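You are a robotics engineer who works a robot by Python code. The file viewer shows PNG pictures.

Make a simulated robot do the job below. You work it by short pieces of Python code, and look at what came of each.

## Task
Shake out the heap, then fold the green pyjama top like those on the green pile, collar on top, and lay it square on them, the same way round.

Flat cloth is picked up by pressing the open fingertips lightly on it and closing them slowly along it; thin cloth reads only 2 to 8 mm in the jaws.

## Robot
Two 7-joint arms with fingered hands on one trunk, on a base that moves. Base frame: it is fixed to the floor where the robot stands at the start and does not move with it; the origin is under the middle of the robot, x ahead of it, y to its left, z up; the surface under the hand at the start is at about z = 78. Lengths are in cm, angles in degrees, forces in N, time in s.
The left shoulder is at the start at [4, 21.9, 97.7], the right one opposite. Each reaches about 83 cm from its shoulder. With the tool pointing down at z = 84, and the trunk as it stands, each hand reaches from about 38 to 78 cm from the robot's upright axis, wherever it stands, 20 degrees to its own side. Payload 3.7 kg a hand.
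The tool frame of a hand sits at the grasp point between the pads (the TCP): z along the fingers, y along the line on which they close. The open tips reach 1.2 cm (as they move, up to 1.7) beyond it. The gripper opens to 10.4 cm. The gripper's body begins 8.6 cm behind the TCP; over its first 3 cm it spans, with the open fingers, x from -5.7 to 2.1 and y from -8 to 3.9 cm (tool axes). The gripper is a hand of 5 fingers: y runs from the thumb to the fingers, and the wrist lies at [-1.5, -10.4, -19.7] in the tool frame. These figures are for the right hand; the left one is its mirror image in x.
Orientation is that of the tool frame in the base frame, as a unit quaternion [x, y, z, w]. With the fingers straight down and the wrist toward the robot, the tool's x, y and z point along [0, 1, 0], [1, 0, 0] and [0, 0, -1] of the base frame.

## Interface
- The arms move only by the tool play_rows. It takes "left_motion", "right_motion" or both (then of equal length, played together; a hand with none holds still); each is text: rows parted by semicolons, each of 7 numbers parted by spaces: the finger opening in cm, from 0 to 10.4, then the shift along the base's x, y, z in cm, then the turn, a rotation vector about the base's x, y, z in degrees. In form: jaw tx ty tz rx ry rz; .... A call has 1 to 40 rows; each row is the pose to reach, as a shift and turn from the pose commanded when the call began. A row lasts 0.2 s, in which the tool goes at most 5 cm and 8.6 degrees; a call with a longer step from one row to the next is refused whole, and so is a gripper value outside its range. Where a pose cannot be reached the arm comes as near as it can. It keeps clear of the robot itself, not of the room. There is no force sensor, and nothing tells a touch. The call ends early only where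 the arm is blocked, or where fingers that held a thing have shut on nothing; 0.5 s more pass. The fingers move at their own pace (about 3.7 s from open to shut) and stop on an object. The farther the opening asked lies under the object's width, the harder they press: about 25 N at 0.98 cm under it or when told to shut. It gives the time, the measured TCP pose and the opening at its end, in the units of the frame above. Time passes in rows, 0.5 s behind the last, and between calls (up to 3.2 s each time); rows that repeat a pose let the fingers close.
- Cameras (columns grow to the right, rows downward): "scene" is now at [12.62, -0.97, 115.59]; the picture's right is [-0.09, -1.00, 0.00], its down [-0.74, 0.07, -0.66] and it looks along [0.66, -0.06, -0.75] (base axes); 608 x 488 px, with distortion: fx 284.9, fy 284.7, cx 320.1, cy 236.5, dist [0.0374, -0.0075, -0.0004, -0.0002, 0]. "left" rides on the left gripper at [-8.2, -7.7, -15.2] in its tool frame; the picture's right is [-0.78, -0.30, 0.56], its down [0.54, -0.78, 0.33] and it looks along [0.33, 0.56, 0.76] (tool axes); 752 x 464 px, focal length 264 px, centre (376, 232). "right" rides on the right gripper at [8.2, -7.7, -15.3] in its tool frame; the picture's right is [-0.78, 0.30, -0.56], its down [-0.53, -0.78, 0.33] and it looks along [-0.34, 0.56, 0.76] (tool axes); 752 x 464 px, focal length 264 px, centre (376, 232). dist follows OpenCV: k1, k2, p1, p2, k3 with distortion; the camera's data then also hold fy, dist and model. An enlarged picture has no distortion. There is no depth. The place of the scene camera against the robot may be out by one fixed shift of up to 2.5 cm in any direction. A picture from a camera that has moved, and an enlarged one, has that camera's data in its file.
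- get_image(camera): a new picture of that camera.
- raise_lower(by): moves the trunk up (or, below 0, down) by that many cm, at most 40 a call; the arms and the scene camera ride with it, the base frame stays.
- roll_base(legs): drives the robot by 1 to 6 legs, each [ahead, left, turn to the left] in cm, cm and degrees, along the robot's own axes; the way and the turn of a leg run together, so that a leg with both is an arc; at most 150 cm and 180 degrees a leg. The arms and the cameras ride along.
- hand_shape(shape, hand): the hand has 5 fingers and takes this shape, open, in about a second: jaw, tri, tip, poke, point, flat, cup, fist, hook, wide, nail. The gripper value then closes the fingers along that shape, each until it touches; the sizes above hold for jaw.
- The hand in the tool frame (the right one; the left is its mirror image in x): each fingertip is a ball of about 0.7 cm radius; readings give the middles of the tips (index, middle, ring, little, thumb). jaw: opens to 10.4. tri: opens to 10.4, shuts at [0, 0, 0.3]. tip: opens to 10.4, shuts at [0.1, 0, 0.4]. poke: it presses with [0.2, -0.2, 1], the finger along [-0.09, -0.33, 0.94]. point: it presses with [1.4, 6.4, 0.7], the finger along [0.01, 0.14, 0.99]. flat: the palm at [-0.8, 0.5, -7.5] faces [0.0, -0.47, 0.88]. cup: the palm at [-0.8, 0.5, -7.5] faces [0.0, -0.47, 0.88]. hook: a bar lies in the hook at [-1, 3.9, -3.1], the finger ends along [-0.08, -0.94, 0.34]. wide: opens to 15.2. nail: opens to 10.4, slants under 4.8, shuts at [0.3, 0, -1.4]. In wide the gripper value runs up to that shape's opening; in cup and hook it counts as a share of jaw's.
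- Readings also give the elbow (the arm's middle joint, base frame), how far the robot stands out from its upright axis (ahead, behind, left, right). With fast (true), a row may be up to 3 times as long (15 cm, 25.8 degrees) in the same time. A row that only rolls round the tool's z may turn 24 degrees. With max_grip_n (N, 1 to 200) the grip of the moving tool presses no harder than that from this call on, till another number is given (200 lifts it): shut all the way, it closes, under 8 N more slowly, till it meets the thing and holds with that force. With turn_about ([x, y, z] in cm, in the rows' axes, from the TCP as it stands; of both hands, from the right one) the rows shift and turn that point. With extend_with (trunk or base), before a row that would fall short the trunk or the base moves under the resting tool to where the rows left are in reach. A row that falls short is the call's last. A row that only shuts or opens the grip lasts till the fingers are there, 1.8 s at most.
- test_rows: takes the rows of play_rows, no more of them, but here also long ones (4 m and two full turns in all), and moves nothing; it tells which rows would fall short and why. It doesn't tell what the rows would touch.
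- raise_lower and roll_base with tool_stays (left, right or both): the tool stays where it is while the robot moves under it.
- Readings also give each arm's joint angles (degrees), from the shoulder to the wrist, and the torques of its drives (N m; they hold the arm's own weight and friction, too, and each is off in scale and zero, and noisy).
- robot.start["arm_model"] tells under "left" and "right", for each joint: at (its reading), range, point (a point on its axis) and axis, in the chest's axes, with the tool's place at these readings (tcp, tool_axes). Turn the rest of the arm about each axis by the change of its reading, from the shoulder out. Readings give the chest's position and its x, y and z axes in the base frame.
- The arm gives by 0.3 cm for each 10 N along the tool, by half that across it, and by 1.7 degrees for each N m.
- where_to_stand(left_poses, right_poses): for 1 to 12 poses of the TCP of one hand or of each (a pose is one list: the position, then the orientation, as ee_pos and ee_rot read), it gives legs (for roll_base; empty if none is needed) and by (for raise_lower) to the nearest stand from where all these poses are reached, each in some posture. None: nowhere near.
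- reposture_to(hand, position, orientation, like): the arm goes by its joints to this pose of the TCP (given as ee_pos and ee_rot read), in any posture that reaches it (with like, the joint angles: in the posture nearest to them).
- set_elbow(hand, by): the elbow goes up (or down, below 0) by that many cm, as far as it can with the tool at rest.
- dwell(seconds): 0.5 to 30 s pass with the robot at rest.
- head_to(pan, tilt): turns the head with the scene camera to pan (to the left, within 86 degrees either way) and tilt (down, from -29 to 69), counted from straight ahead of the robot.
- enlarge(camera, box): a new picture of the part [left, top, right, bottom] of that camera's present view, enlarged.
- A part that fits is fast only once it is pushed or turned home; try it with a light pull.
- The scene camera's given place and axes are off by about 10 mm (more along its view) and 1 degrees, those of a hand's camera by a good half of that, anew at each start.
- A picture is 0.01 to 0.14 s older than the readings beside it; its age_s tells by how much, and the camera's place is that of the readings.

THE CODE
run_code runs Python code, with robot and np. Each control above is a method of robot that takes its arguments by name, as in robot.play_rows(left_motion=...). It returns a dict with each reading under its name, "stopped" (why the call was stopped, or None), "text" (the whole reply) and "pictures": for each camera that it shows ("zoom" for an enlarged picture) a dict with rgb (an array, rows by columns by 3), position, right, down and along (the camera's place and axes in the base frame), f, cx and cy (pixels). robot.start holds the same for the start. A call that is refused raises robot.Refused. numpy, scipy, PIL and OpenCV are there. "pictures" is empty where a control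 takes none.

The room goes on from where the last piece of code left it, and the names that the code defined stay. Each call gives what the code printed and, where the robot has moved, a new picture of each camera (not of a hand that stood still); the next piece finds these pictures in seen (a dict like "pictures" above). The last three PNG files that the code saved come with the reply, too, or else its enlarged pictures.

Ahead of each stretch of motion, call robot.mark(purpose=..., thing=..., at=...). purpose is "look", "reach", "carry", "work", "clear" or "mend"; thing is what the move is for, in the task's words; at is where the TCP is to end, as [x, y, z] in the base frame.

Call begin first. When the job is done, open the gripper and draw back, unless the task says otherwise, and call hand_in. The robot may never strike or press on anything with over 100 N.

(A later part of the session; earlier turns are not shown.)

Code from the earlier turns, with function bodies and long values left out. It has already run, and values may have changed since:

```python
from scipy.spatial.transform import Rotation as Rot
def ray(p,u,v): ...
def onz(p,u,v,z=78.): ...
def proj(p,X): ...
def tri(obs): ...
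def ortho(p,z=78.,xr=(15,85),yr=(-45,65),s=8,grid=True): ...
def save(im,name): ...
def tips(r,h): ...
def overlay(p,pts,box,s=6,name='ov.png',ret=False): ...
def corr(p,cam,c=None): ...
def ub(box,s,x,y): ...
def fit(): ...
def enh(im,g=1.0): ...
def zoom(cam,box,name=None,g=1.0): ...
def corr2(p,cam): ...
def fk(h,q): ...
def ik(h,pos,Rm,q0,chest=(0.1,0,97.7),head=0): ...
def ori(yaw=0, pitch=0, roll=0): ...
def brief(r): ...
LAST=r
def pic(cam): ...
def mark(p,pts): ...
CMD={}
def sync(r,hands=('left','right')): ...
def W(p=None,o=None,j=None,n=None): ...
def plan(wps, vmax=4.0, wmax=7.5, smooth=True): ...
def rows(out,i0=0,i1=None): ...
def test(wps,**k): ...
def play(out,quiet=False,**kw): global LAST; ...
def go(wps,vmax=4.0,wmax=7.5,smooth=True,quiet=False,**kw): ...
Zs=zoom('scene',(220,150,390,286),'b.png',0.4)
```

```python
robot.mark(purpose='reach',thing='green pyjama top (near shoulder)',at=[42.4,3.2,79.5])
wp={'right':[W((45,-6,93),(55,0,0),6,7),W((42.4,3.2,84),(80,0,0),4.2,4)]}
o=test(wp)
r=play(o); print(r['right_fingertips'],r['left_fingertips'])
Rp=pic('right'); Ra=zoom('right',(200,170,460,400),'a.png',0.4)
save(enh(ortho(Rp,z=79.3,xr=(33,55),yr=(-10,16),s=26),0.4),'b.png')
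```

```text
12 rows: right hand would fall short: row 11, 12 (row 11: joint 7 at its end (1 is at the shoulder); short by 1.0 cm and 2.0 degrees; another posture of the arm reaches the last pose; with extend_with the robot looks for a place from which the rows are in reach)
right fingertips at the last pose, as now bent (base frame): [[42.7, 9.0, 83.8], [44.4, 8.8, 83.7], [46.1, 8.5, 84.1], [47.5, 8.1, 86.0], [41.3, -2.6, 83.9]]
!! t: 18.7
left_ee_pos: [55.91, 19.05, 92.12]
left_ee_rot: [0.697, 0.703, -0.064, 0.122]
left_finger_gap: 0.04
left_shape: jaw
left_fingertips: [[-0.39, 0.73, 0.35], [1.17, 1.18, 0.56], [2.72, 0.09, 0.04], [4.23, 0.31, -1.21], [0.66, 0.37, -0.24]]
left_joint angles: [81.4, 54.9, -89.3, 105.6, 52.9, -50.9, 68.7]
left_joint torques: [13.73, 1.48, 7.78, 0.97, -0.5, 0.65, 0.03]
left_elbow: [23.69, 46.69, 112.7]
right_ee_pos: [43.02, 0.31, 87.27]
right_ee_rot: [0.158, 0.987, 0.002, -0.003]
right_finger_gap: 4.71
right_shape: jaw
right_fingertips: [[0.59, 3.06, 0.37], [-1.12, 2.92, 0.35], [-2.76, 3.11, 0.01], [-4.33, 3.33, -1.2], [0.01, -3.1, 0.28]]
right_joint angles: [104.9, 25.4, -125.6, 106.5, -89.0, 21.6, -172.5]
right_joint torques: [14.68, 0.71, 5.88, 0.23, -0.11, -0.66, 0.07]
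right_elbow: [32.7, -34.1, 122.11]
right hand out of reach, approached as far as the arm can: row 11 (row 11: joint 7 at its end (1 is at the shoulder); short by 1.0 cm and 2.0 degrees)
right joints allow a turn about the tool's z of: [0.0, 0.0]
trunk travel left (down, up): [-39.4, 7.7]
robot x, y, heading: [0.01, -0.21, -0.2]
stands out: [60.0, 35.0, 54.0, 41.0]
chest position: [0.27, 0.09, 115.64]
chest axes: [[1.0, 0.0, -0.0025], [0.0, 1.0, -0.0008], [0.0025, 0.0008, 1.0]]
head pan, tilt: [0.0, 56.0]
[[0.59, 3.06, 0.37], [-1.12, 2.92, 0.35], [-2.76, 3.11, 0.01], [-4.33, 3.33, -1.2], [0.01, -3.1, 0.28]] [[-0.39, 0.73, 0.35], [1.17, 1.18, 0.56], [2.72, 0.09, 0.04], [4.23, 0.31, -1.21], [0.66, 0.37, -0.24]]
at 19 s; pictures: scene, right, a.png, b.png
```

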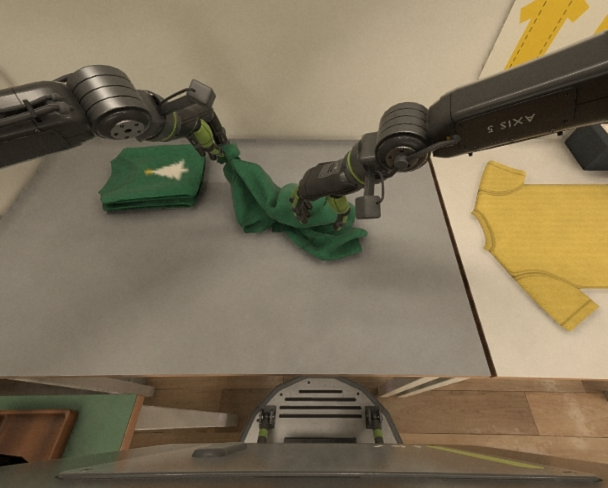

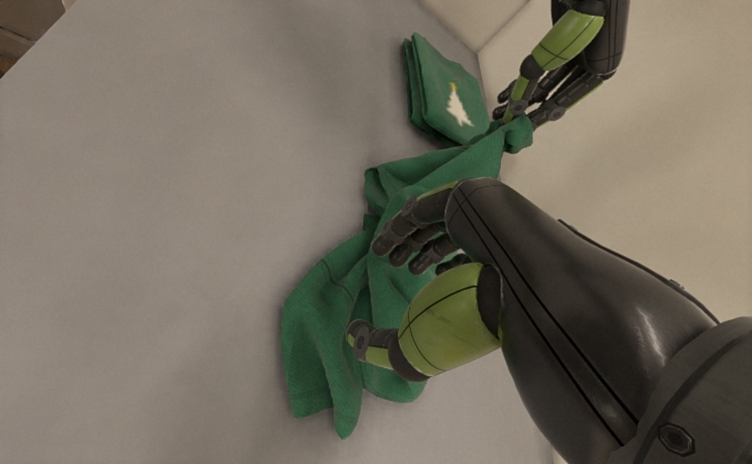

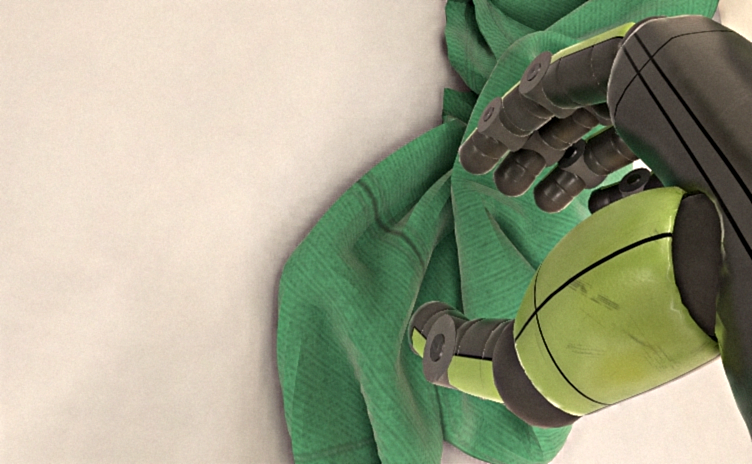

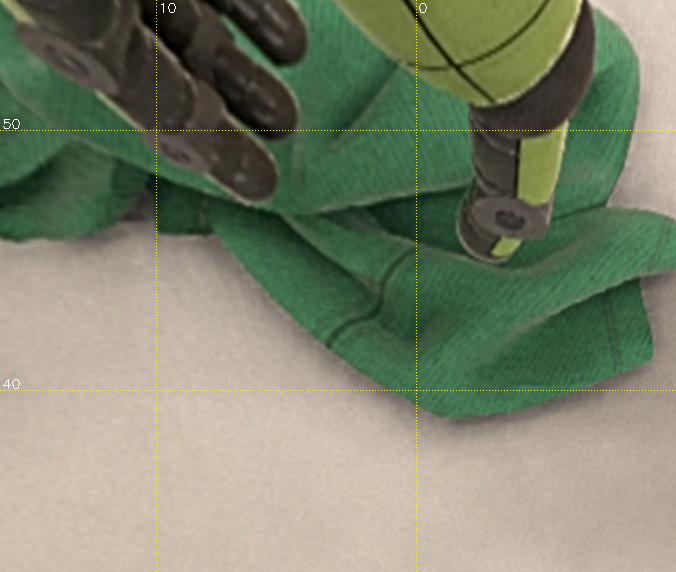

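```python
qR=np.array(LAST['right_joint angles']);qL=np.array(LAST['left_joint angles']);CH=(0.25,0,115.6)
qRf=qR.copy();qRf[4]+=180;qRf[5]*=-1;qRf[6]+=180
print(fk('right',qR)[0],fk('right',qRf)[0],np.degrees(Rot.from_matrix(fk('right',qR)[1]@fk('right',qRf)[1].T).magnitude()))
poses=[((42.4,3.2,79.5),(70,0,0)),((42.4,3.2,79.5),(45,0,0)),((38,-4,128),(45,50,0)),((35,22,122),(75,50,0)),((35,0,100),(60,25,0)),((35,-18,80),(30,0,0)),((26,-8,79),(40,0,0)),((55,-8,80),(10,0,0)),((69,-8,79),(0,0,0)),((41,-18,79),(80,0,0)),((41,20,80),(70,0,0)),((53,31,84),(20,30,0))]
for q0 in (np.array([70,40,-90,105,-125,50,-110.]),np.array([70,40,-90,105,55,-50,70.])):
    for p,o in poses:
        q,e=ik('right',p,ori(*o),q0,CH); print(p,o,q.round(0),round(e,1),(fk('right',q)[2][3]+CH).round(0))
    print()
print(LAST['text'][-400:])
```

```text
[ 42.69   0.21 -28.18] [ 42.69   0.22 -28.17] 0.0029265866563173114
(42.4, 3.2, 79.5) (70, 0, 0) [  76.   26. -103.  100. -114.   37. -167.] 0.0 [ 32. -34. 108.]
(42.4, 3.2, 79.5) (45, 0, 0) [  72.   25. -101.  107. -141.   52. -126.] 0.0 [ 32. -33. 106.]
(38, -4, 128) (45, 50, 0) [ 104.   57.  -60.  138. -119.   50. -120.] 0.0 [ 22. -47. 121.]
(35, 22, 122) (75, 50, 0) [  95.   13.  -73.  114. -138.   33. -123.] 0.0 [ 35. -27. 119.]
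(35, 0, 100) (60, 25, 0) [  81.   51.  -86.  141. -137.   42. -132.] 0.0 [ 25. -45. 112.]
(35, -18, 80) (30, 0, 0) [  62.   67.  -99.  134. -154.   49. -122.] 0.0 [ 16. -50. 109.]
(26, -8, 79) (40, 0, 0) [   4.   41.  -47.  142. -162.   76. -156.] 1.0 [  7. -41.  91.]
(55, -8, 80) (10, 0, 0) [  73.   30.  -96.   92. -141.   58. -111.] 0.0 [ 31. -36. 107.]
(69, -8, 79) (0, 0, 0) [  74.    8.  -93.   42. -126.   47. -129.] 0.0 [ 35. -24. 107.]
(41, -18, 79) (80, 0, 0) [ 102.   45. -145.  114. -121.    8. -170.] 5.4 [ 27. -44. 119.]
(41, 20, 80) (70, 0, 0) [  74.   -3. -100.   79. -118.   43. -158.] 0.0 [ 34. -19. 106.]
(53, 31, 84) (20, 30, 0) [  78.  -21. -112.   61. -162.   55.  -80.] 5.1 [ 32.  -9. 109.]

(42.4, 3.2, 79.5) (70, 0, 0) [  76.   26. -103.  100.   66.  -37.   12.] 0.0 [ 32. -34. 108.]
(42.4, 3.2, 79.5) (45, 0, 0) [  72.   25. -101.  107.   39.  -52.   54.] 0.0 [ 32. -33. 106.]
(38, -4, 128) (45, 50, 0) [104.  57. -60. 138.  61. -50.  60.] 0.0 [ 22. -47. 121.]
(35, 22, 122) (75, 50, 0) [ 95.  13. -73. 114.  42. -33.  57.] 0.0 [ 35. -27. 119.]
(35, 0, 100) (60, 25, 0) [ 81.  51. -86. 141.  43. -42.  48.] 0.0 [ 25. -45. 112.]
(35, -18, 80) (30, 0, 0) [ 62.  67. -99. 134.  26. -49.  58.] 0.0 [ 16. -50. 109.]
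(26, -8, 79) (40, 0, 0) [  55.   49. -104.  142.   10.  -67.   66.] 0.4 [ 22. -45. 103.]
(55, -8, 80) (10, 0, 0) [ 73.  30. -96.  92.  39. -58.  69.] 0.0 [ 31. -36. 107.]
(69, -8, 79) (0, 0, 0) [ 74.   8. -93.  42.  54. -47.  51.] 0.0 [ 35. -24. 107.]
(41, -18, 79) (80, 0, 0) [ 56.  58. -78. 104.  95. -49. -46.] 0.0 [ 20. -48. 106.]
(41, 20, 80) (70, 0, 0) [  73.   -3. -100.   79.   62.  -43.   22.] 0.0 [ 34. -19. 106.]
(53, 31, 84) (20, 30, 0) [ 58. -21. -90.  57.  -9. -57.  85.] 3.1 [ 29.  -9. 100.]

 joint 7 at its end (1 is at the shoulder); short by 1.0 cm and 2.0 degrees)
right joints allow a turn about the tool's z of: [0.0, 0.0]
trunk travel left (down, up): [-39.4, 7.7]
robot x, y, heading: [0.01, -0.21, -0.2]
stands out: [60.0, 35.0, 54.0, 41.0]
chest position: [0.27, 0.09, 115.64]
chest axes: [[1.0, 0.0, -0.0025], [0.0, 1.0, -0.0008], [0.0025, 0.0008, 1.0]]
head pan, tilt: [0.0, 56.0]
at 19 s; pictures: none, as the robot has not moved
```

```python
def safe(wps,vmax=4.0,wmax=7.5,smooth=True,quiet=False,**kw):
    out=plan(wps,vmax,wmax,smooth); n=len(list(out.values())[0][0])
    d=rows(out,0,None) if n<=40 else None
    if d is None:
        idx=np.unique(np.linspace(0,n-1,40).round().astype(int)); d=rows({h:(P[idx],R[idx],J[idx]) for h,(P,R,J) in out.items()})
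    t=robot.test_rows(**d)['text']
    if 'fall short' in t or 'every row is in reach' not in t:
        print('NOT PLAYED',n,t); raise RuntimeError('unreachable')
    return play(out,quiet,**kw)
CMD['right']['j']=4.7
r=safe({'right':[W((42.1,2.6,83),(55,0,0),4.2,3),W((42.1,2.7,79.35),None,None,3),W(j=2),W(j=0)]})
print(r['right_fingertips'])
Ra=zoom('right',(260,190,460,380),'a.png',0.4)
```

```text
t 21.2 stopped None
left [55.9, 19.05, 92.11] [0.697, 0.703, -0.064, 0.122] gap 0.04 q [81.3, 54.8, -89.4, 105.5, 52.8, -50.8, 68.8] tq [14.21, 1.46, 8.07, 0.93, -0.52, 0.63, 0.03]
right [42.14, 2.67, 79.3] [0.3, 0.954, -0.002, 0.002] gap 1.6 q [87.2, 22.2, -119.2, 105.9, -137.0, 34.6, -123.4] tq [12.94, 0.58, 4.99, 1.44, -0.11, -0.34, -0.01]
[0.26, 0.12, 115.75] [0.01, -0.21, -0.2]
err {'right': 0.07}
[[0.56, 1.44, 0.31], [-0.97, 1.27, 0.17], [-2.78, 1.28, -0.07], [-4.31, 1.5, -1.18], [0.12, 0.0, -0.3]]
at 21 s; pictures: scene, right, a.png
```

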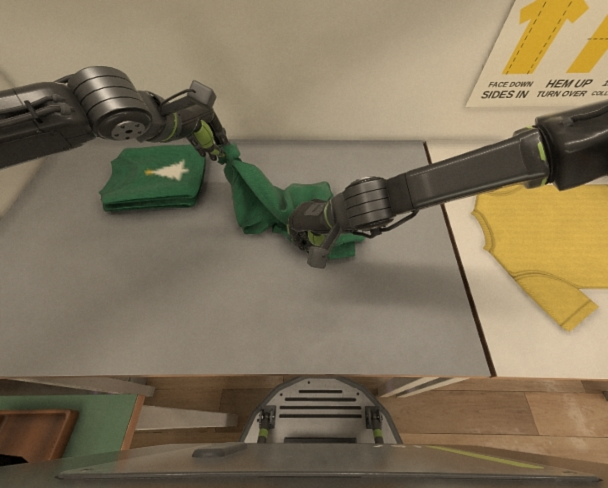

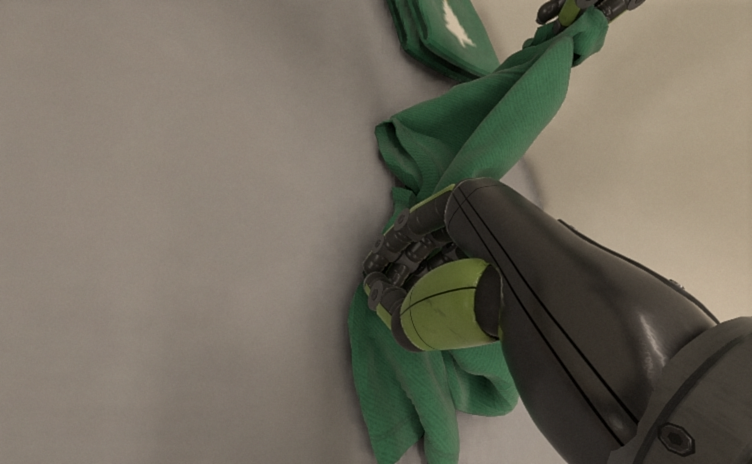

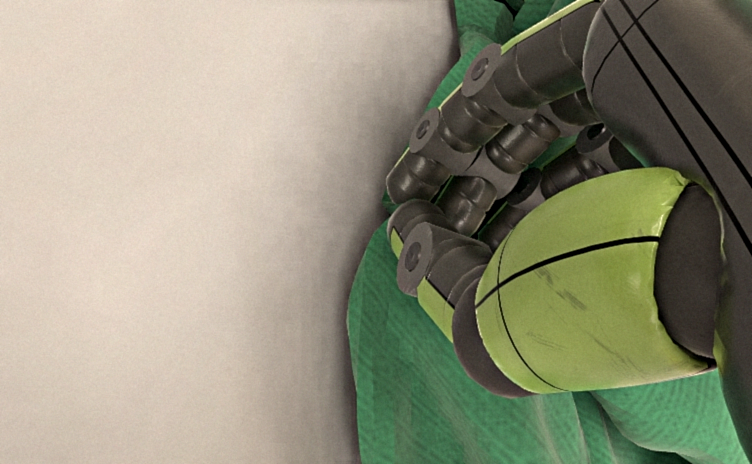

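```python
robot.mark(purpose='work',thing='green pyjama top (lift to shake out)',at=[41.5,2,86])
r=safe({'right':[W((42,2.6,81),None,None,2),W((41.5,2,86),None,None,3)]})
print(r['right_fingertips'])
Ra=zoom('right',(260,190,460,400),'a.png',0.4)
```

```text
t 23.4 stopped None
left [55.93, 19.06, 92.04] [0.697, 0.703, -0.064, 0.122] gap 0.04 q [81.2, 54.8, -89.4, 105.4, 52.7, -50.7, 68.8] tq [13.55, 1.07, 7.79, 0.79, -0.5, 0.63, 0.02]
right [41.47, 1.95, 85.95] [0.301, 0.954, -0.001, 0.001] gap 0.61 q [97.1, 25.2, -117.9, 113.5, -127.0, 37.0, -125.7] tq [14.33, 1.1, 5.61, 0.81, -0.3, -0.46, -0.05]
[0.28, 0.1, 115.75] [0.01, -0.21, -0.2]
err {'right': 0.08}
[[0.16, 1.4, 0.39], [-1.1, 0.72, 0.19], [-2.82, 0.57, -0.06], [-4.27, 0.71, -1.2], [0.16, 0.06, -0.1]]
at 24 s; pictures: scene, right, a.png
```

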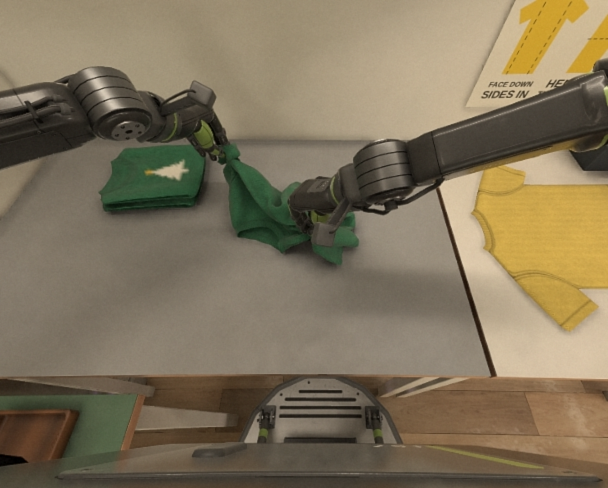

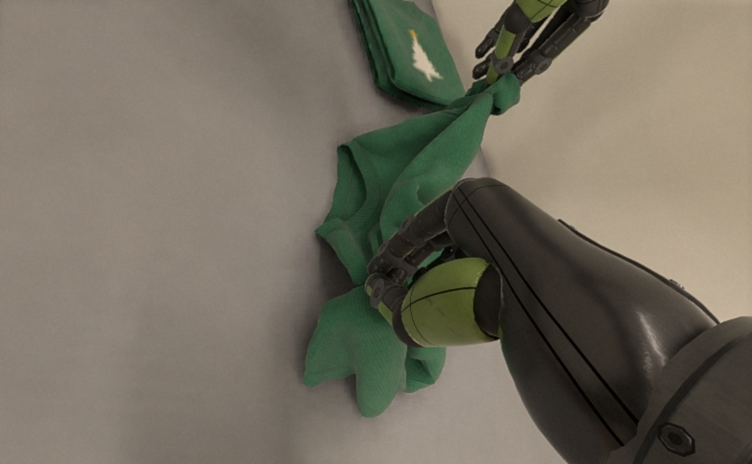

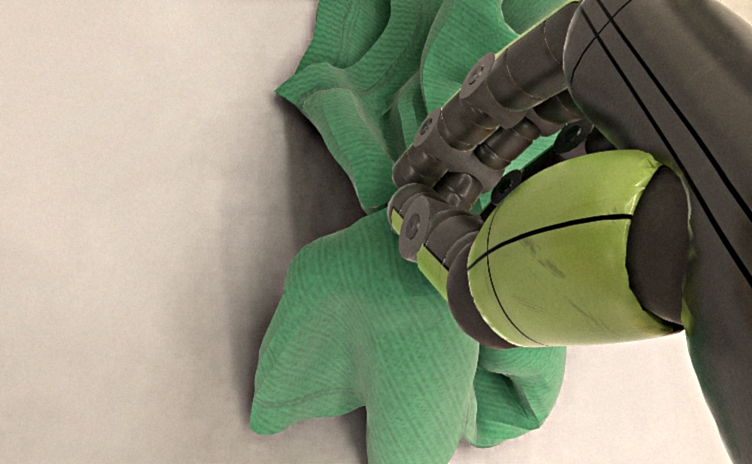

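```python
robot.mark(purpose='work',thing='green pyjama top (lift to shake out)',at=[56,13,126])
r=safe({'left':[W((56,16,104),(-10,15,-8),None,6),W((56,13,126),(-25,42,0),None,7)],
        'right':[W((40,-3,102),(50,12,0)),W((39,-7,126),(42,42,0))]})
r=robot.head_to(pan=3,tilt=40); LAST=r
Sn=pic('scene'); zoom('scene',(150,40,450,340),'a.png',0.4);
```

```text
t 27.2 stopped None
left [55.97, 12.91, 126.17] [0.788, 0.5, 0.192, 0.303] gap 0.0 q [106.0, 53.1, -73.9, 110.6, 58.7, -50.2, 47.4] tq [12.31, -0.71, 7.38, -1.36, -0.79, 0.88, 0.07]
right [39.02, -7.12, 125.97] [0.381, 0.852, 0.327, 0.146] gap 0.61 q [136.8, 63.3, -95.7, 135.3, -107.4, 38.8, -121.8] tq [8.0, -3.55, 4.64, -3.68, -0.82, -0.56, 0.11]
[0.19, -0.0, 115.7] [0.01, -0.21, -0.2]
err {'left': 0.19, 'right': 0.13}
at 29 s; pictures: scene, right, left, a.png
```

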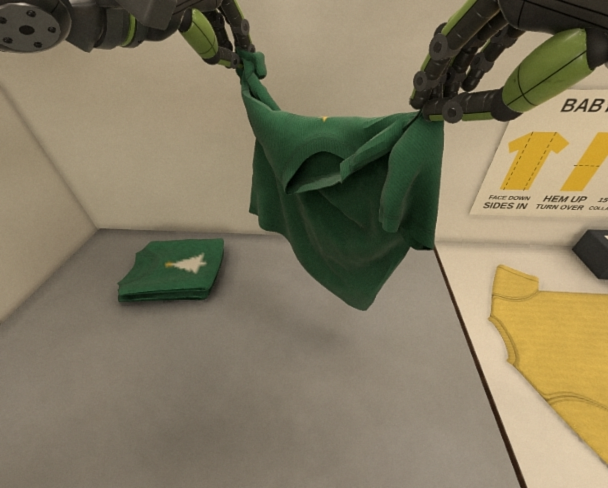

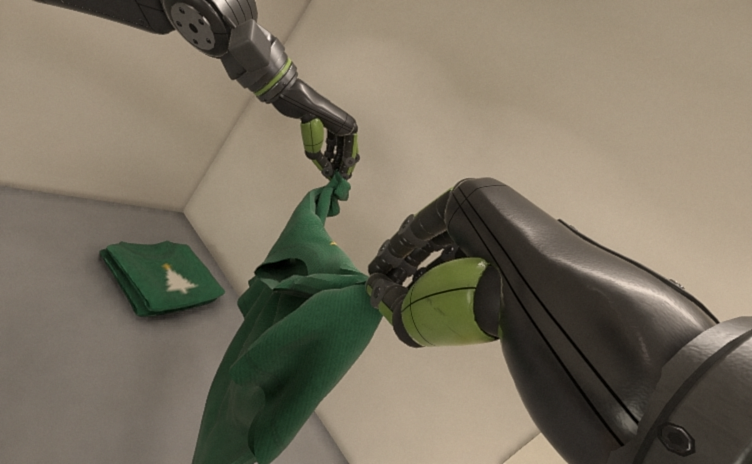

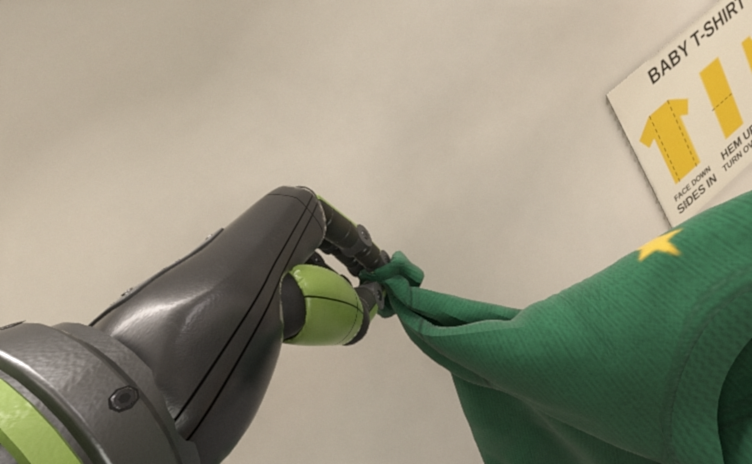

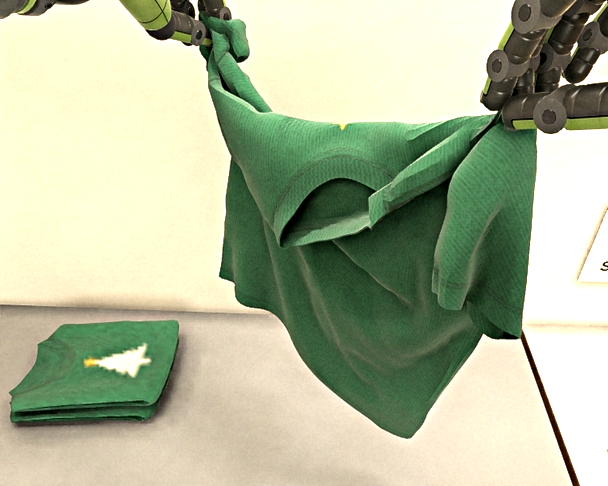

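```python
robot.mark(purpose='work',thing='green pyjama top (shake out)',at=[56,14,122])
pl=np.array([56,13.5,122.]);pr=np.array([39,-7,129.])
up=np.array([1.5,-1.2,5.]);dn=np.array([-1,0.8,-5.])
seq=[up*0.5,up,up,dn,dn,up,up,dn,dn,up,up,dn,dn,up*0,up*0]
out={}
for h,p in (('left',pl),('right',pr)):
    P=[CMD[h]['p']*0.5+p*0.5]+[p+s for s in seq]
    out[h]=(np.array(P),Rot.concatenate([CMD[h]['R']]*len(P)),np.zeros(len(P)))
t=robot.test_rows(**rows(out))['text'];print(t[:200])
assert 'every row is in reach' in t
r=play(out,fast=True)
zoom('scene',(150,40,450,340),'a.png',0.4);
```

```text
every row is in reach
left fingertips at the last pose, as now bent (base frame): [[56.2, 12.8, 122.2], [57.6, 13.9, 122.5], [57.1, 15.9, 122.2], [57.2, 17.6, 123.2], [56.3, 14.0, 122.6]]
right finger
t 33.1 stopped None
left [55.87, 13.53, 122.14] [0.788, 0.501, 0.192, 0.302] gap 0.0 q [101.1, 56.1, -75.2, 114.8, 52.5, -47.2, 51.1] tq [12.1, -0.56, 7.38, -0.88, -0.76, 0.96, 0.09]
right [39.03, -7.1, 128.97] [0.382, 0.852, 0.326, 0.148] gap 0.61 q [142.3, 61.3, -97.0, 130.7, -99.4, 39.1, -126.3] tq [7.7, -4.14, 4.29, -4.15, -0.77, -0.66, 0.12]
[0.16, 0.04, 115.65] [0.01, -0.21, -0.2]
err {'left': 0.19, 'right': 0.11}
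at 33 s; pictures: scene, right, left, a.png
```

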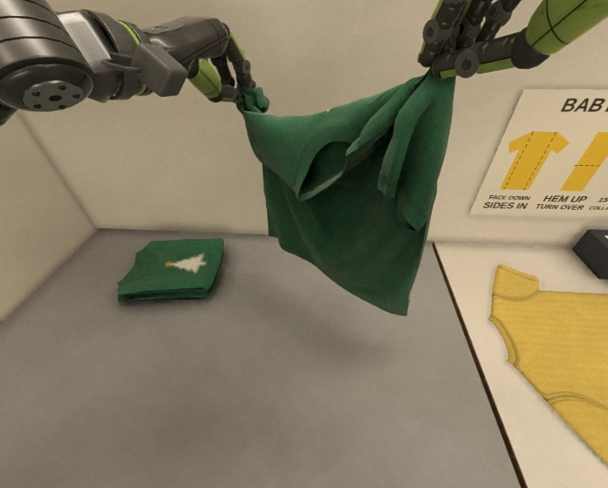

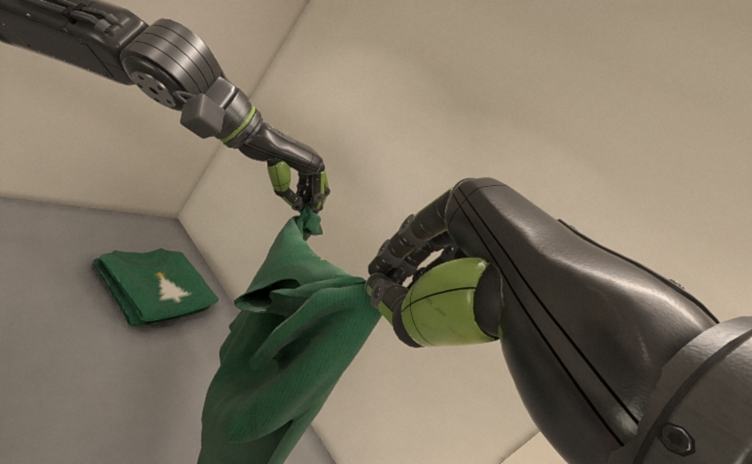

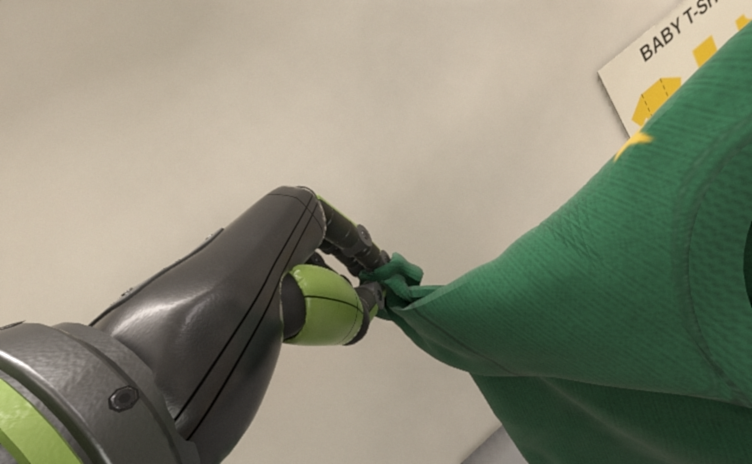

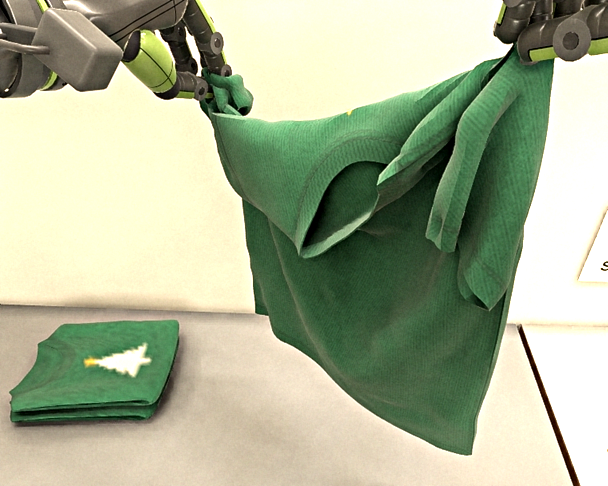

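```python
Sn=pic('scene')
a=CMD['right']['p'];b=CMD['left']['p'];u=np.r_[(b-a)[:2],0];u/=np.linalg.norm(u);nrm=np.cross(u,[0,0,1])
def onplane(p,x,y,o0,n):
    o,d=ray(p,x,y);return o+d*((o0-o)@n)/(d@n)
for n_,px in [('hemR',(408,316)),('hemL',(269,235)),('hemL2',(280,245)),('star',(328,110)),('cuff',(412,232))]:
    X=onplane(Sn,*px,a,nrm);print(n_,X,(X-a)@u)
wp={'left':[W((60,20,115),(-35,35,0),None,7),W((60.5,14,104),(-33,28,0),None,5),W((61,0,88),(-30,15,0),None,8),W((61,-10,82),(-30,10,0),None,5)],
    'right':[W((35,19,124),(70,45,0)),W((35,12,112),(62,35,0)),W((35,-6,91),(45,12,0)),W((35,-19,81),(35,0,0))]}
o=test(wp)
```

```text
hemR [ 36.72  -9.75 100.02] -3.5682857933293914
hemL [55.72 13.17 97.33] 26.198680007279002
hemL2 [53.73 10.76 96.61] 23.074854305859535
star [ 46.37   1.88 123.78] 11.538143106540382
cuff [ 38.36  -7.78 113.58] -1.0086627992284853
29 rows: every row is in reach
left fingertips at the last pose, as now bent (base frame): [[61.1, -10.7, 81.9], [62.6, -9.7, 81.8], [62.4, -7.7, 82.2], [63.1, -6.3, 83.4], [61.5, -9.7, 82.4]]
right fingertips at the last pose, as now bent (base frame): [[36.1, -18.1, 80.5], [36.3, -19.5, 80.8], [37.0, -21.0, 81.0], [38.1, -22.2, 82.2], [35.1, -18.9, 81.1]]
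at 36 s; pictures: scene
```

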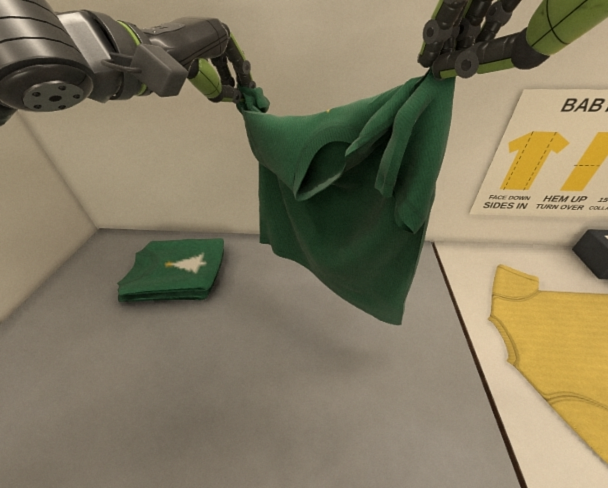

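```python
robot.mark(purpose='work',thing='green pyjama top (lay flat, face down)',at=[35,-16,81])
r=robot.head_to(pan=0,tilt=58)
wp={'left':[W((60.5,21,109.5),(-35,33,0),None,9),W((61,17,102),(-33,26,0),None,4),W((61.3,1,88),(-30,15,0),None,8),W((61.3,-9,81.5),(-30,10,0),None,5)],
    'right':[W((35,21,116.5),(70,40,0)),W((35,16,108),(62,32,0)),W((35,-3,91),(47,12,0)),W((35,-16,81),(35,0,0))]}
r=safe(wp)
Sn=pic('scene');save(enh(ortho(Sn,z=78.8,xr=(18,78),yr=(-32,36),s=12),0.4),'a.png')
```

```text
t 43.8 stopped None
left [61.19, -9.07, 81.63] [0.863, 0.497, 0.045, 0.078] gap 0.0 q [70.8, 6.1, -90.8, 64.9, 39.7, -41.6, 48.4] tq [16.81, -1.62, 6.27, 1.77, -0.51, 0.8, 0.08]
right [35.02, -16.14, 80.97] [0.462, 0.887, -0.003, 0.0] gap 0.57 q [81.0, 62.4, -116.8, 134.2, -153.7, 46.4, -117.3] tq [9.61, 1.13, 4.41, 3.6, -0.53, -0.25, 0.04]
[0.24, -0.14, 115.65] [0.01, -0.21, -0.2]
err {'left': 0.18, 'right': 0.14}
at 44 s; pictures: scene, right, left, a.png
```

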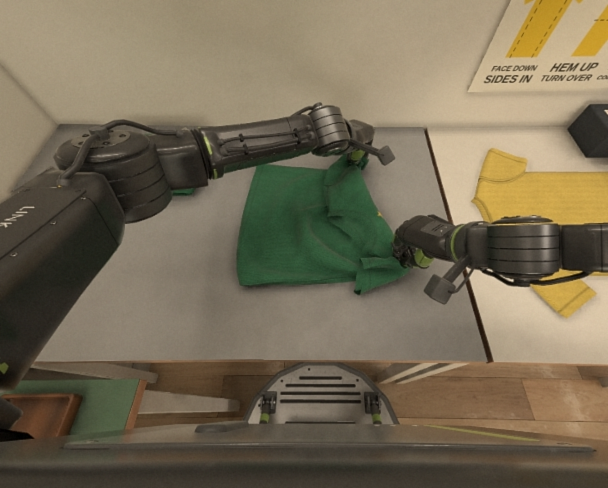

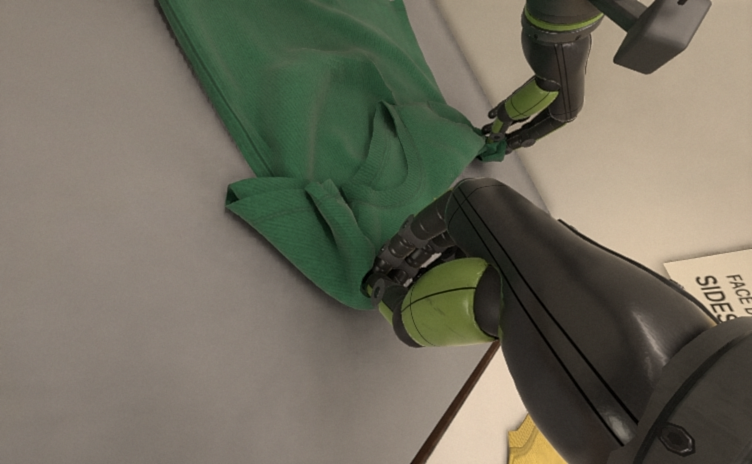

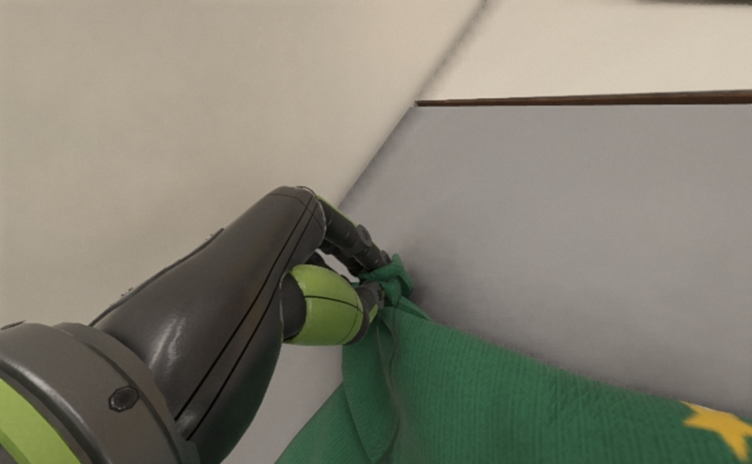

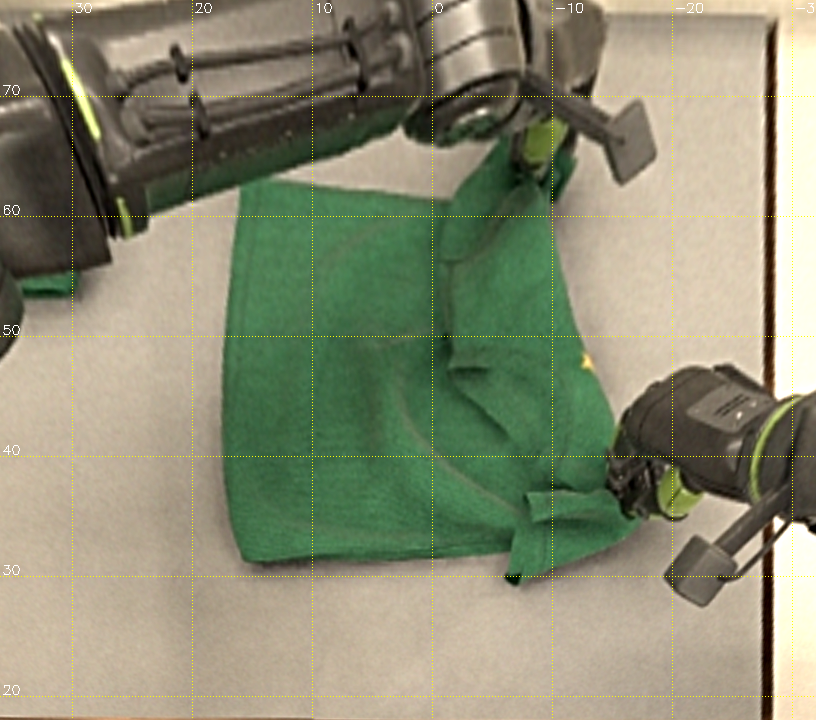

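```python
robot.mark(purpose='reach',thing='green pyjama top (far shoulder)',at=[56,5,92])
r=safe({'left':[W(j=3.5),W((60.5,-7,87),(-35,8,0),4.5,3),W((56,6,93),(-55,10,0),4.5,5)]})
Sn=pic('scene');Ln=pic('left')
Sa=zoom('scene',(290,130,420,260),'a.png',0.5)
save(enh(ortho(Ln,z=80,xr=(38,72),yr=(-22,12),s=20),0.4),'b.png')
```

```text
t 46.7 stopped None
left [55.9, 6.02, 93.21] [0.95, 0.3, 0.027, 0.086] gap 4.45 q [81.5, 38.8, -86.4, 91.6, 85.8, -41.1, -3.4] tq [15.62, 0.38, 7.7, 0.95, -0.02, 0.97, 0.02]
right [34.98, -16.07, 81.03] [0.462, 0.887, -0.004, 0.001] gap 0.57 q [81.1, 62.5, -116.8, 134.2, -153.6, 46.3, -117.4] tq [10.07, 1.09, 4.82, 3.08, -0.38, -0.29, 0.01]
[0.18, 0.0, 115.61] [0.01, -0.21, -0.2]
err {'left': 0.23}
at 47 s; pictures: scene, left, a.png, b.png
```

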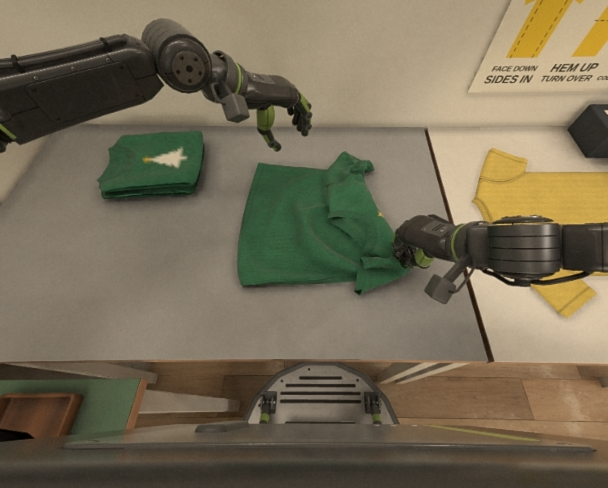

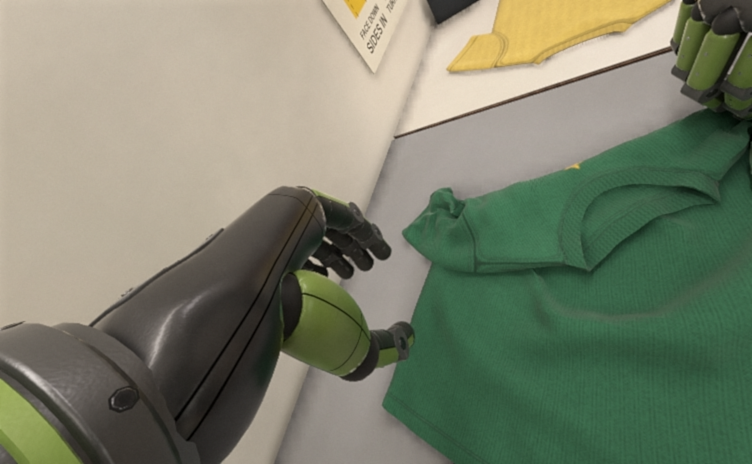

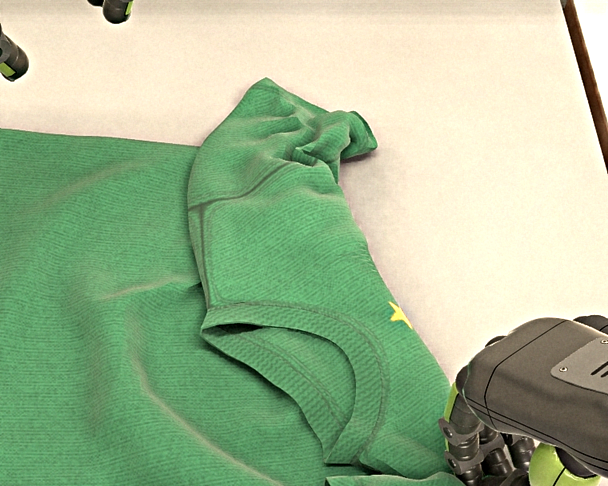

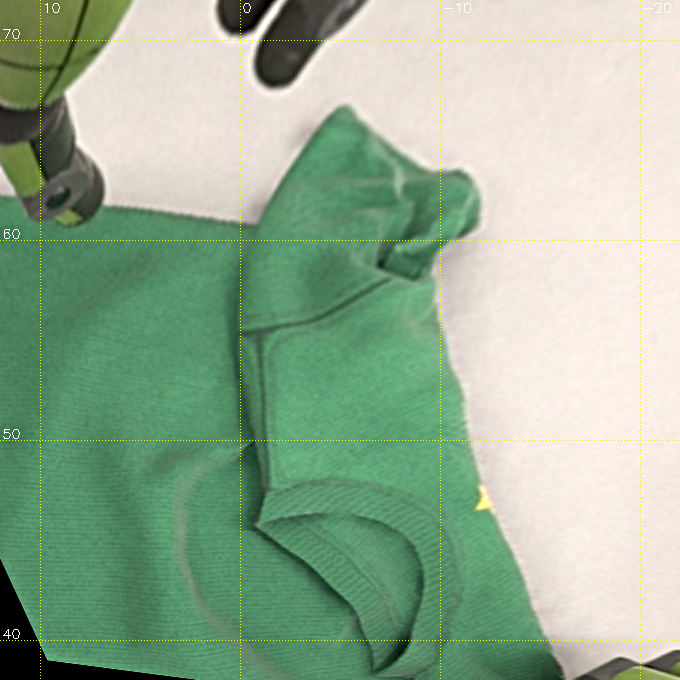

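```python
La=zoom('left',(390,160,620,300),'a.png',0.5)
f=lambda x,y:((x-390)*752/230,(y-160)*752/230)
print(La['rgb'].shape,La['f'])
for n_,a,b in [('junction',(202,207),(474.5,264)),('neck',(201,333),(591,270.5)),('cuff',(267,79),(402.5,233)),('star',(398,315),(573,167))]:
    print(n_,tri([(Sa,*a),(Ln,*b)]))
print(tri([(Sn,258.5,163),(Ln,383,405)]))
```

```text
(464, 752, 3) 863.9
junction (array([56.18, -1.45, 78.51]), [0.08, 0.08])
neck (array([45.72, -1.09, 79.6 ]), [0.17, 0.17])
cuff (array([68.55, -6.27, 77.69]), [0.1, 0.1])
star (array([ 47.18, -12.73,  79.32]), [0.1, 0.1])
(array([63.48, 15.71, 78.65]), [0.07, 0.07])
at 47 s; pictures: a.png
```

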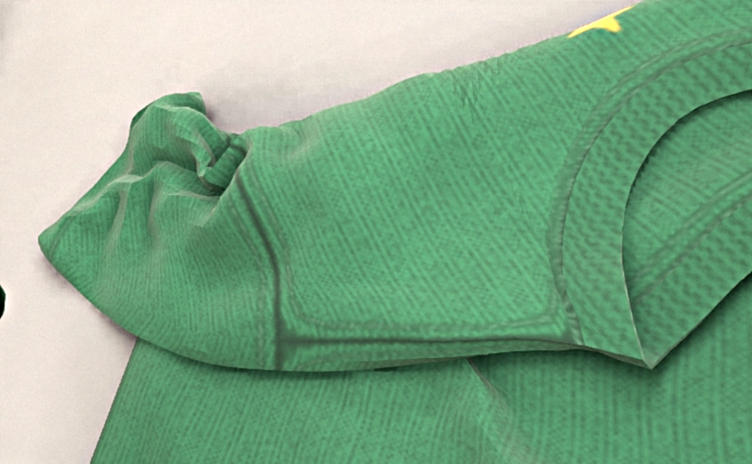

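```python
save(enh(ortho(La,z=78.7,xr=(50,72),yr=(-16,6),s=30),0.4),'a.png')
save(enh(ortho(Sa,z=78.7,xr=(50,72),yr=(-16,6),s=30),0.4),'b.png')
wp={'left':[W((63,-2,85),(-62,3,0),4,4),W((63.5,-4.2,79.2),(-62,0,0),4,3),W((63.5,-7,86),(-50,10,0),0,3),W((65,-15,86),(-40,28,0),0,3),W((66.5,-19,80.5),(-35,35,0),0,3)]}
test(wp);
```

```text
16 rows: every row is in reach
left fingertips at the last pose, as now bent (base frame): [[68.2, -21.0, 82.0], [69.2, -19.6, 82.0], [70.0, -18.1, 82.4], [70.5, -16.6, 83.5], [64.5, -17.7, 78.7]]
at 47 s; pictures: scene, a.png, b.png
```

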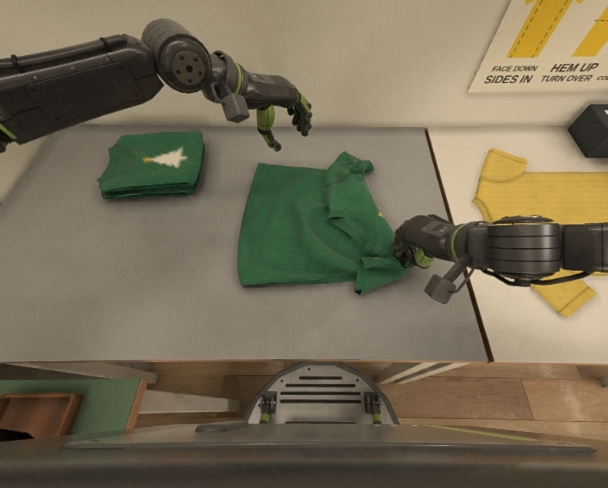

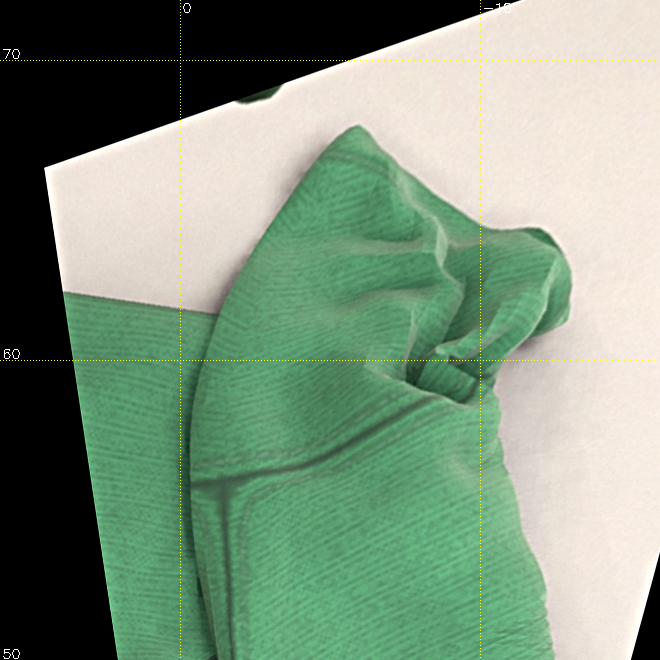

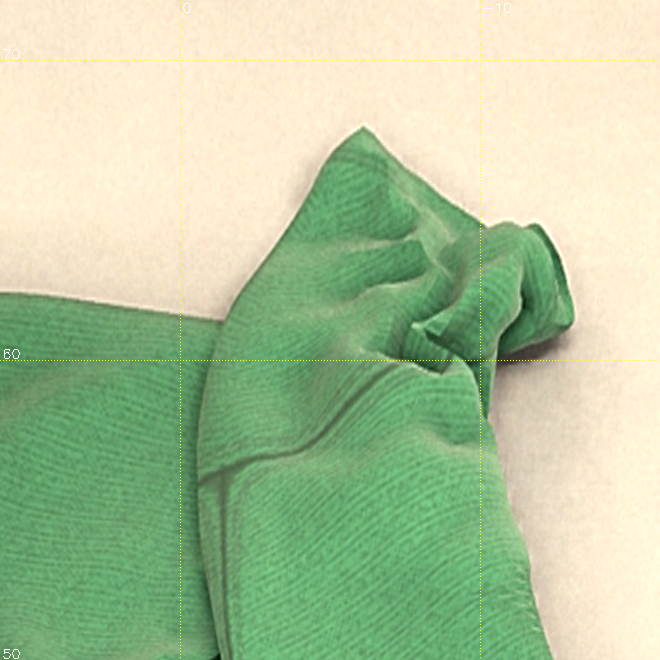

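```python
r=safe({'left':[W((63.5,-2.5,85),(-62,3,0),4,4),W((64,-4.1,79.2),(-62,0,0),4,4),W(j=2),W(j=0)]})
print(r['left_fingertips'])
zoom('left',(320,200,520,340),'a.png',0.5)
robot.mark(purpose='work',thing='green pyjama top (open out the far shoulder)',at=[66.5,-19,80.5])
r=safe({'left':[W((64,-4.5,81),None,None,2),W((63.8,-8,87),(-50,10,0),None,4)]})
zoom('scene',(290,130,440,290),'b.png',0.5);
```

```text
t 50.2 stopped None
left [64.0, -4.31, 79.58] [0.971, 0.24, 0.001, 0.003] gap 1.37 q [71.8, -5.8, -78.4, 20.3, 99.3, -49.4, -49.1] tq [15.42, -1.16, 2.09, 1.33, -0.04, 0.09, -0.07]
right [34.99, -16.1, 81.03] [0.462, 0.887, -0.002, 0.001] gap 0.57 q [81.1, 62.3, -116.8, 134.2, -153.5, 46.4, -117.4] tq [9.61, 1.56, 4.62, 3.17, -0.44, -0.36, 0.02]
[0.16, -0.16, 115.58] [0.01, -0.21, -0.2]
err {'left': 0.43}
[[-0.67, 1.06, 0.18], [1.09, 0.98, 0.18], [2.83, 0.98, 0.02], [4.34, 1.23, -1.16], [-0.19, -0.37, -0.12]]
!! t: 52.2
left_ee_pos: [63.71, -8.11, 87.1]
left_ee_rot: [0.937, 0.339, 0.031, 0.083]
left_finger_gap: 0.0
left_shape: jaw
left_fingertips: [[-0.63, -0.16, 0.08], [1.2, 0.14, 0.12], [2.76, 0.32, -0.04], [4.27, 0.54, -1.19], [0.21, 1.51, -0.7]]
left_joint angles: [78.2, 7.1, -90.2, 54.7, 83.6, -34.8, -3.3]
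left_joint torques: [18.28, -0.5, 6.33, 1.16, 0.09, 0.96, -0.01]
left_elbow: [35.09, 23.79, 109.3]
right_ee_pos: [35.06, -16.1, 80.97]
right_ee_rot: [0.462, 0.887, -0.003, 0.0]
right_finger_gap: 0.57
right_shape: jaw
right_fingertips: [[0.16, 1.4, 0.39], [-1.26, 0.7, 0.29], [-2.64, 0.46, 0.03], [-4.27, 0.71, -1.2], [0.16, 0.06, -0.1]]
right_joint angles: [80.9, 62.3, -116.8, 134.2, -153.8, 46.4, -117.2]
right_joint torques: [9.32, 1.37, 4.7, 3.74, -0.57, -0.3, -0.02]
right_elbow: [20.0, -49.2, 112.28]
left joints allow a turn about the tool's z of: [0.0, 0.0]
trunk travel left (down, up): [-39.4, 7.7]
robot x, y, heading: [0.01, -0.21, -0.2]
stands out: [69.0, 35.0, 30.0, 56.0]
chest position: [0.27, -0.15, 115.66]
chest axes: [[1.0, 0.0, -0.0024], [0.0, 1.0, 0.0013], [0.0024, -0.0013, 1.0]]
head pan, tilt: [0.0, 57.9]
stopped in row 6 (left hand): the held thing left the tool; the commanded pose is now the measured one
at 52 s; pictures: scene, left, a.png, b.png
```

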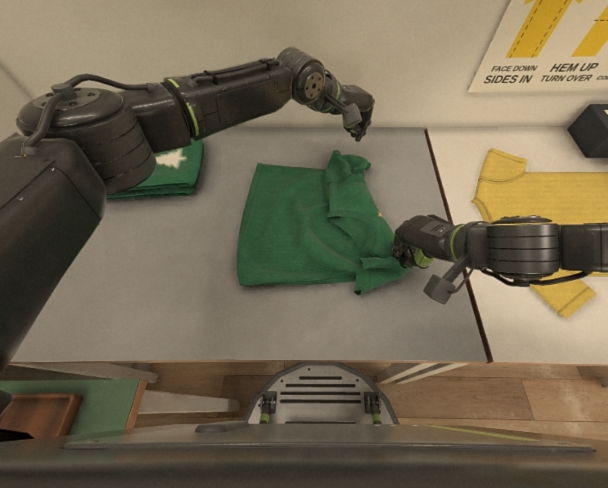

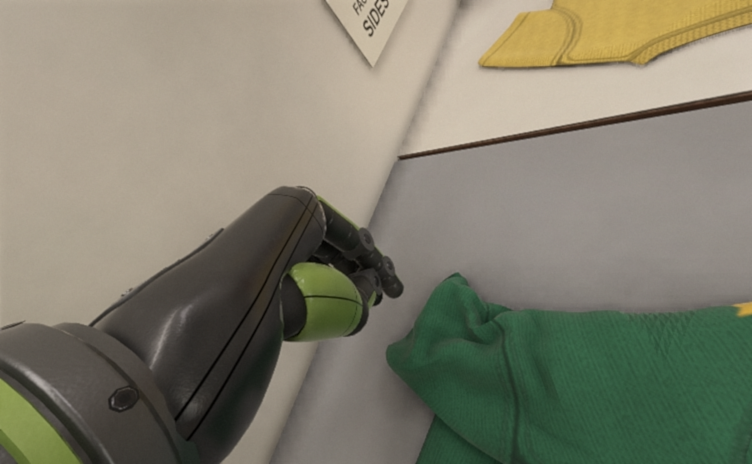

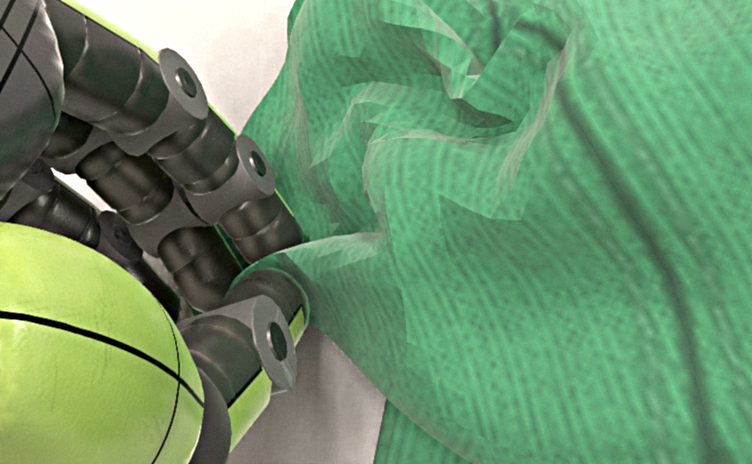

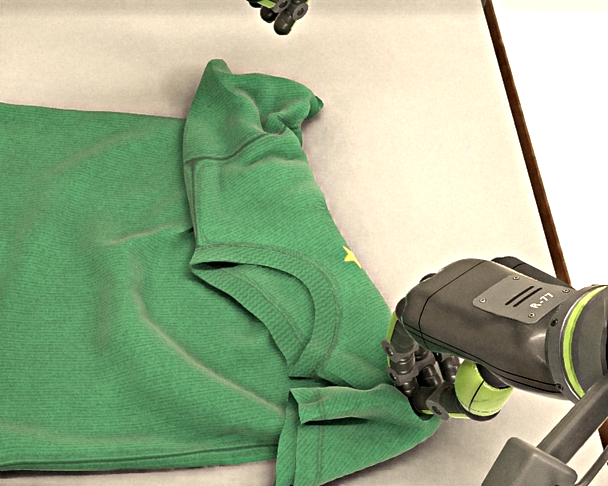

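```python
Ln=pic('left');La=zoom('left',(370,255,600,464),'a.png',0.5);Sa=zoom('scene',(310,135,390,215),'b.png',0.5)
save(enh(np.hstack([ortho(La,z=79.3,xr=(50,72),yr=(-16,6),s=26),ortho(Sa,z=79.3,xr=(50,72),yr=(-16,6),s=26)]),0.4),'c.png')
```

```text
at 52 s; pictures: a.png, b.png, c.png
```

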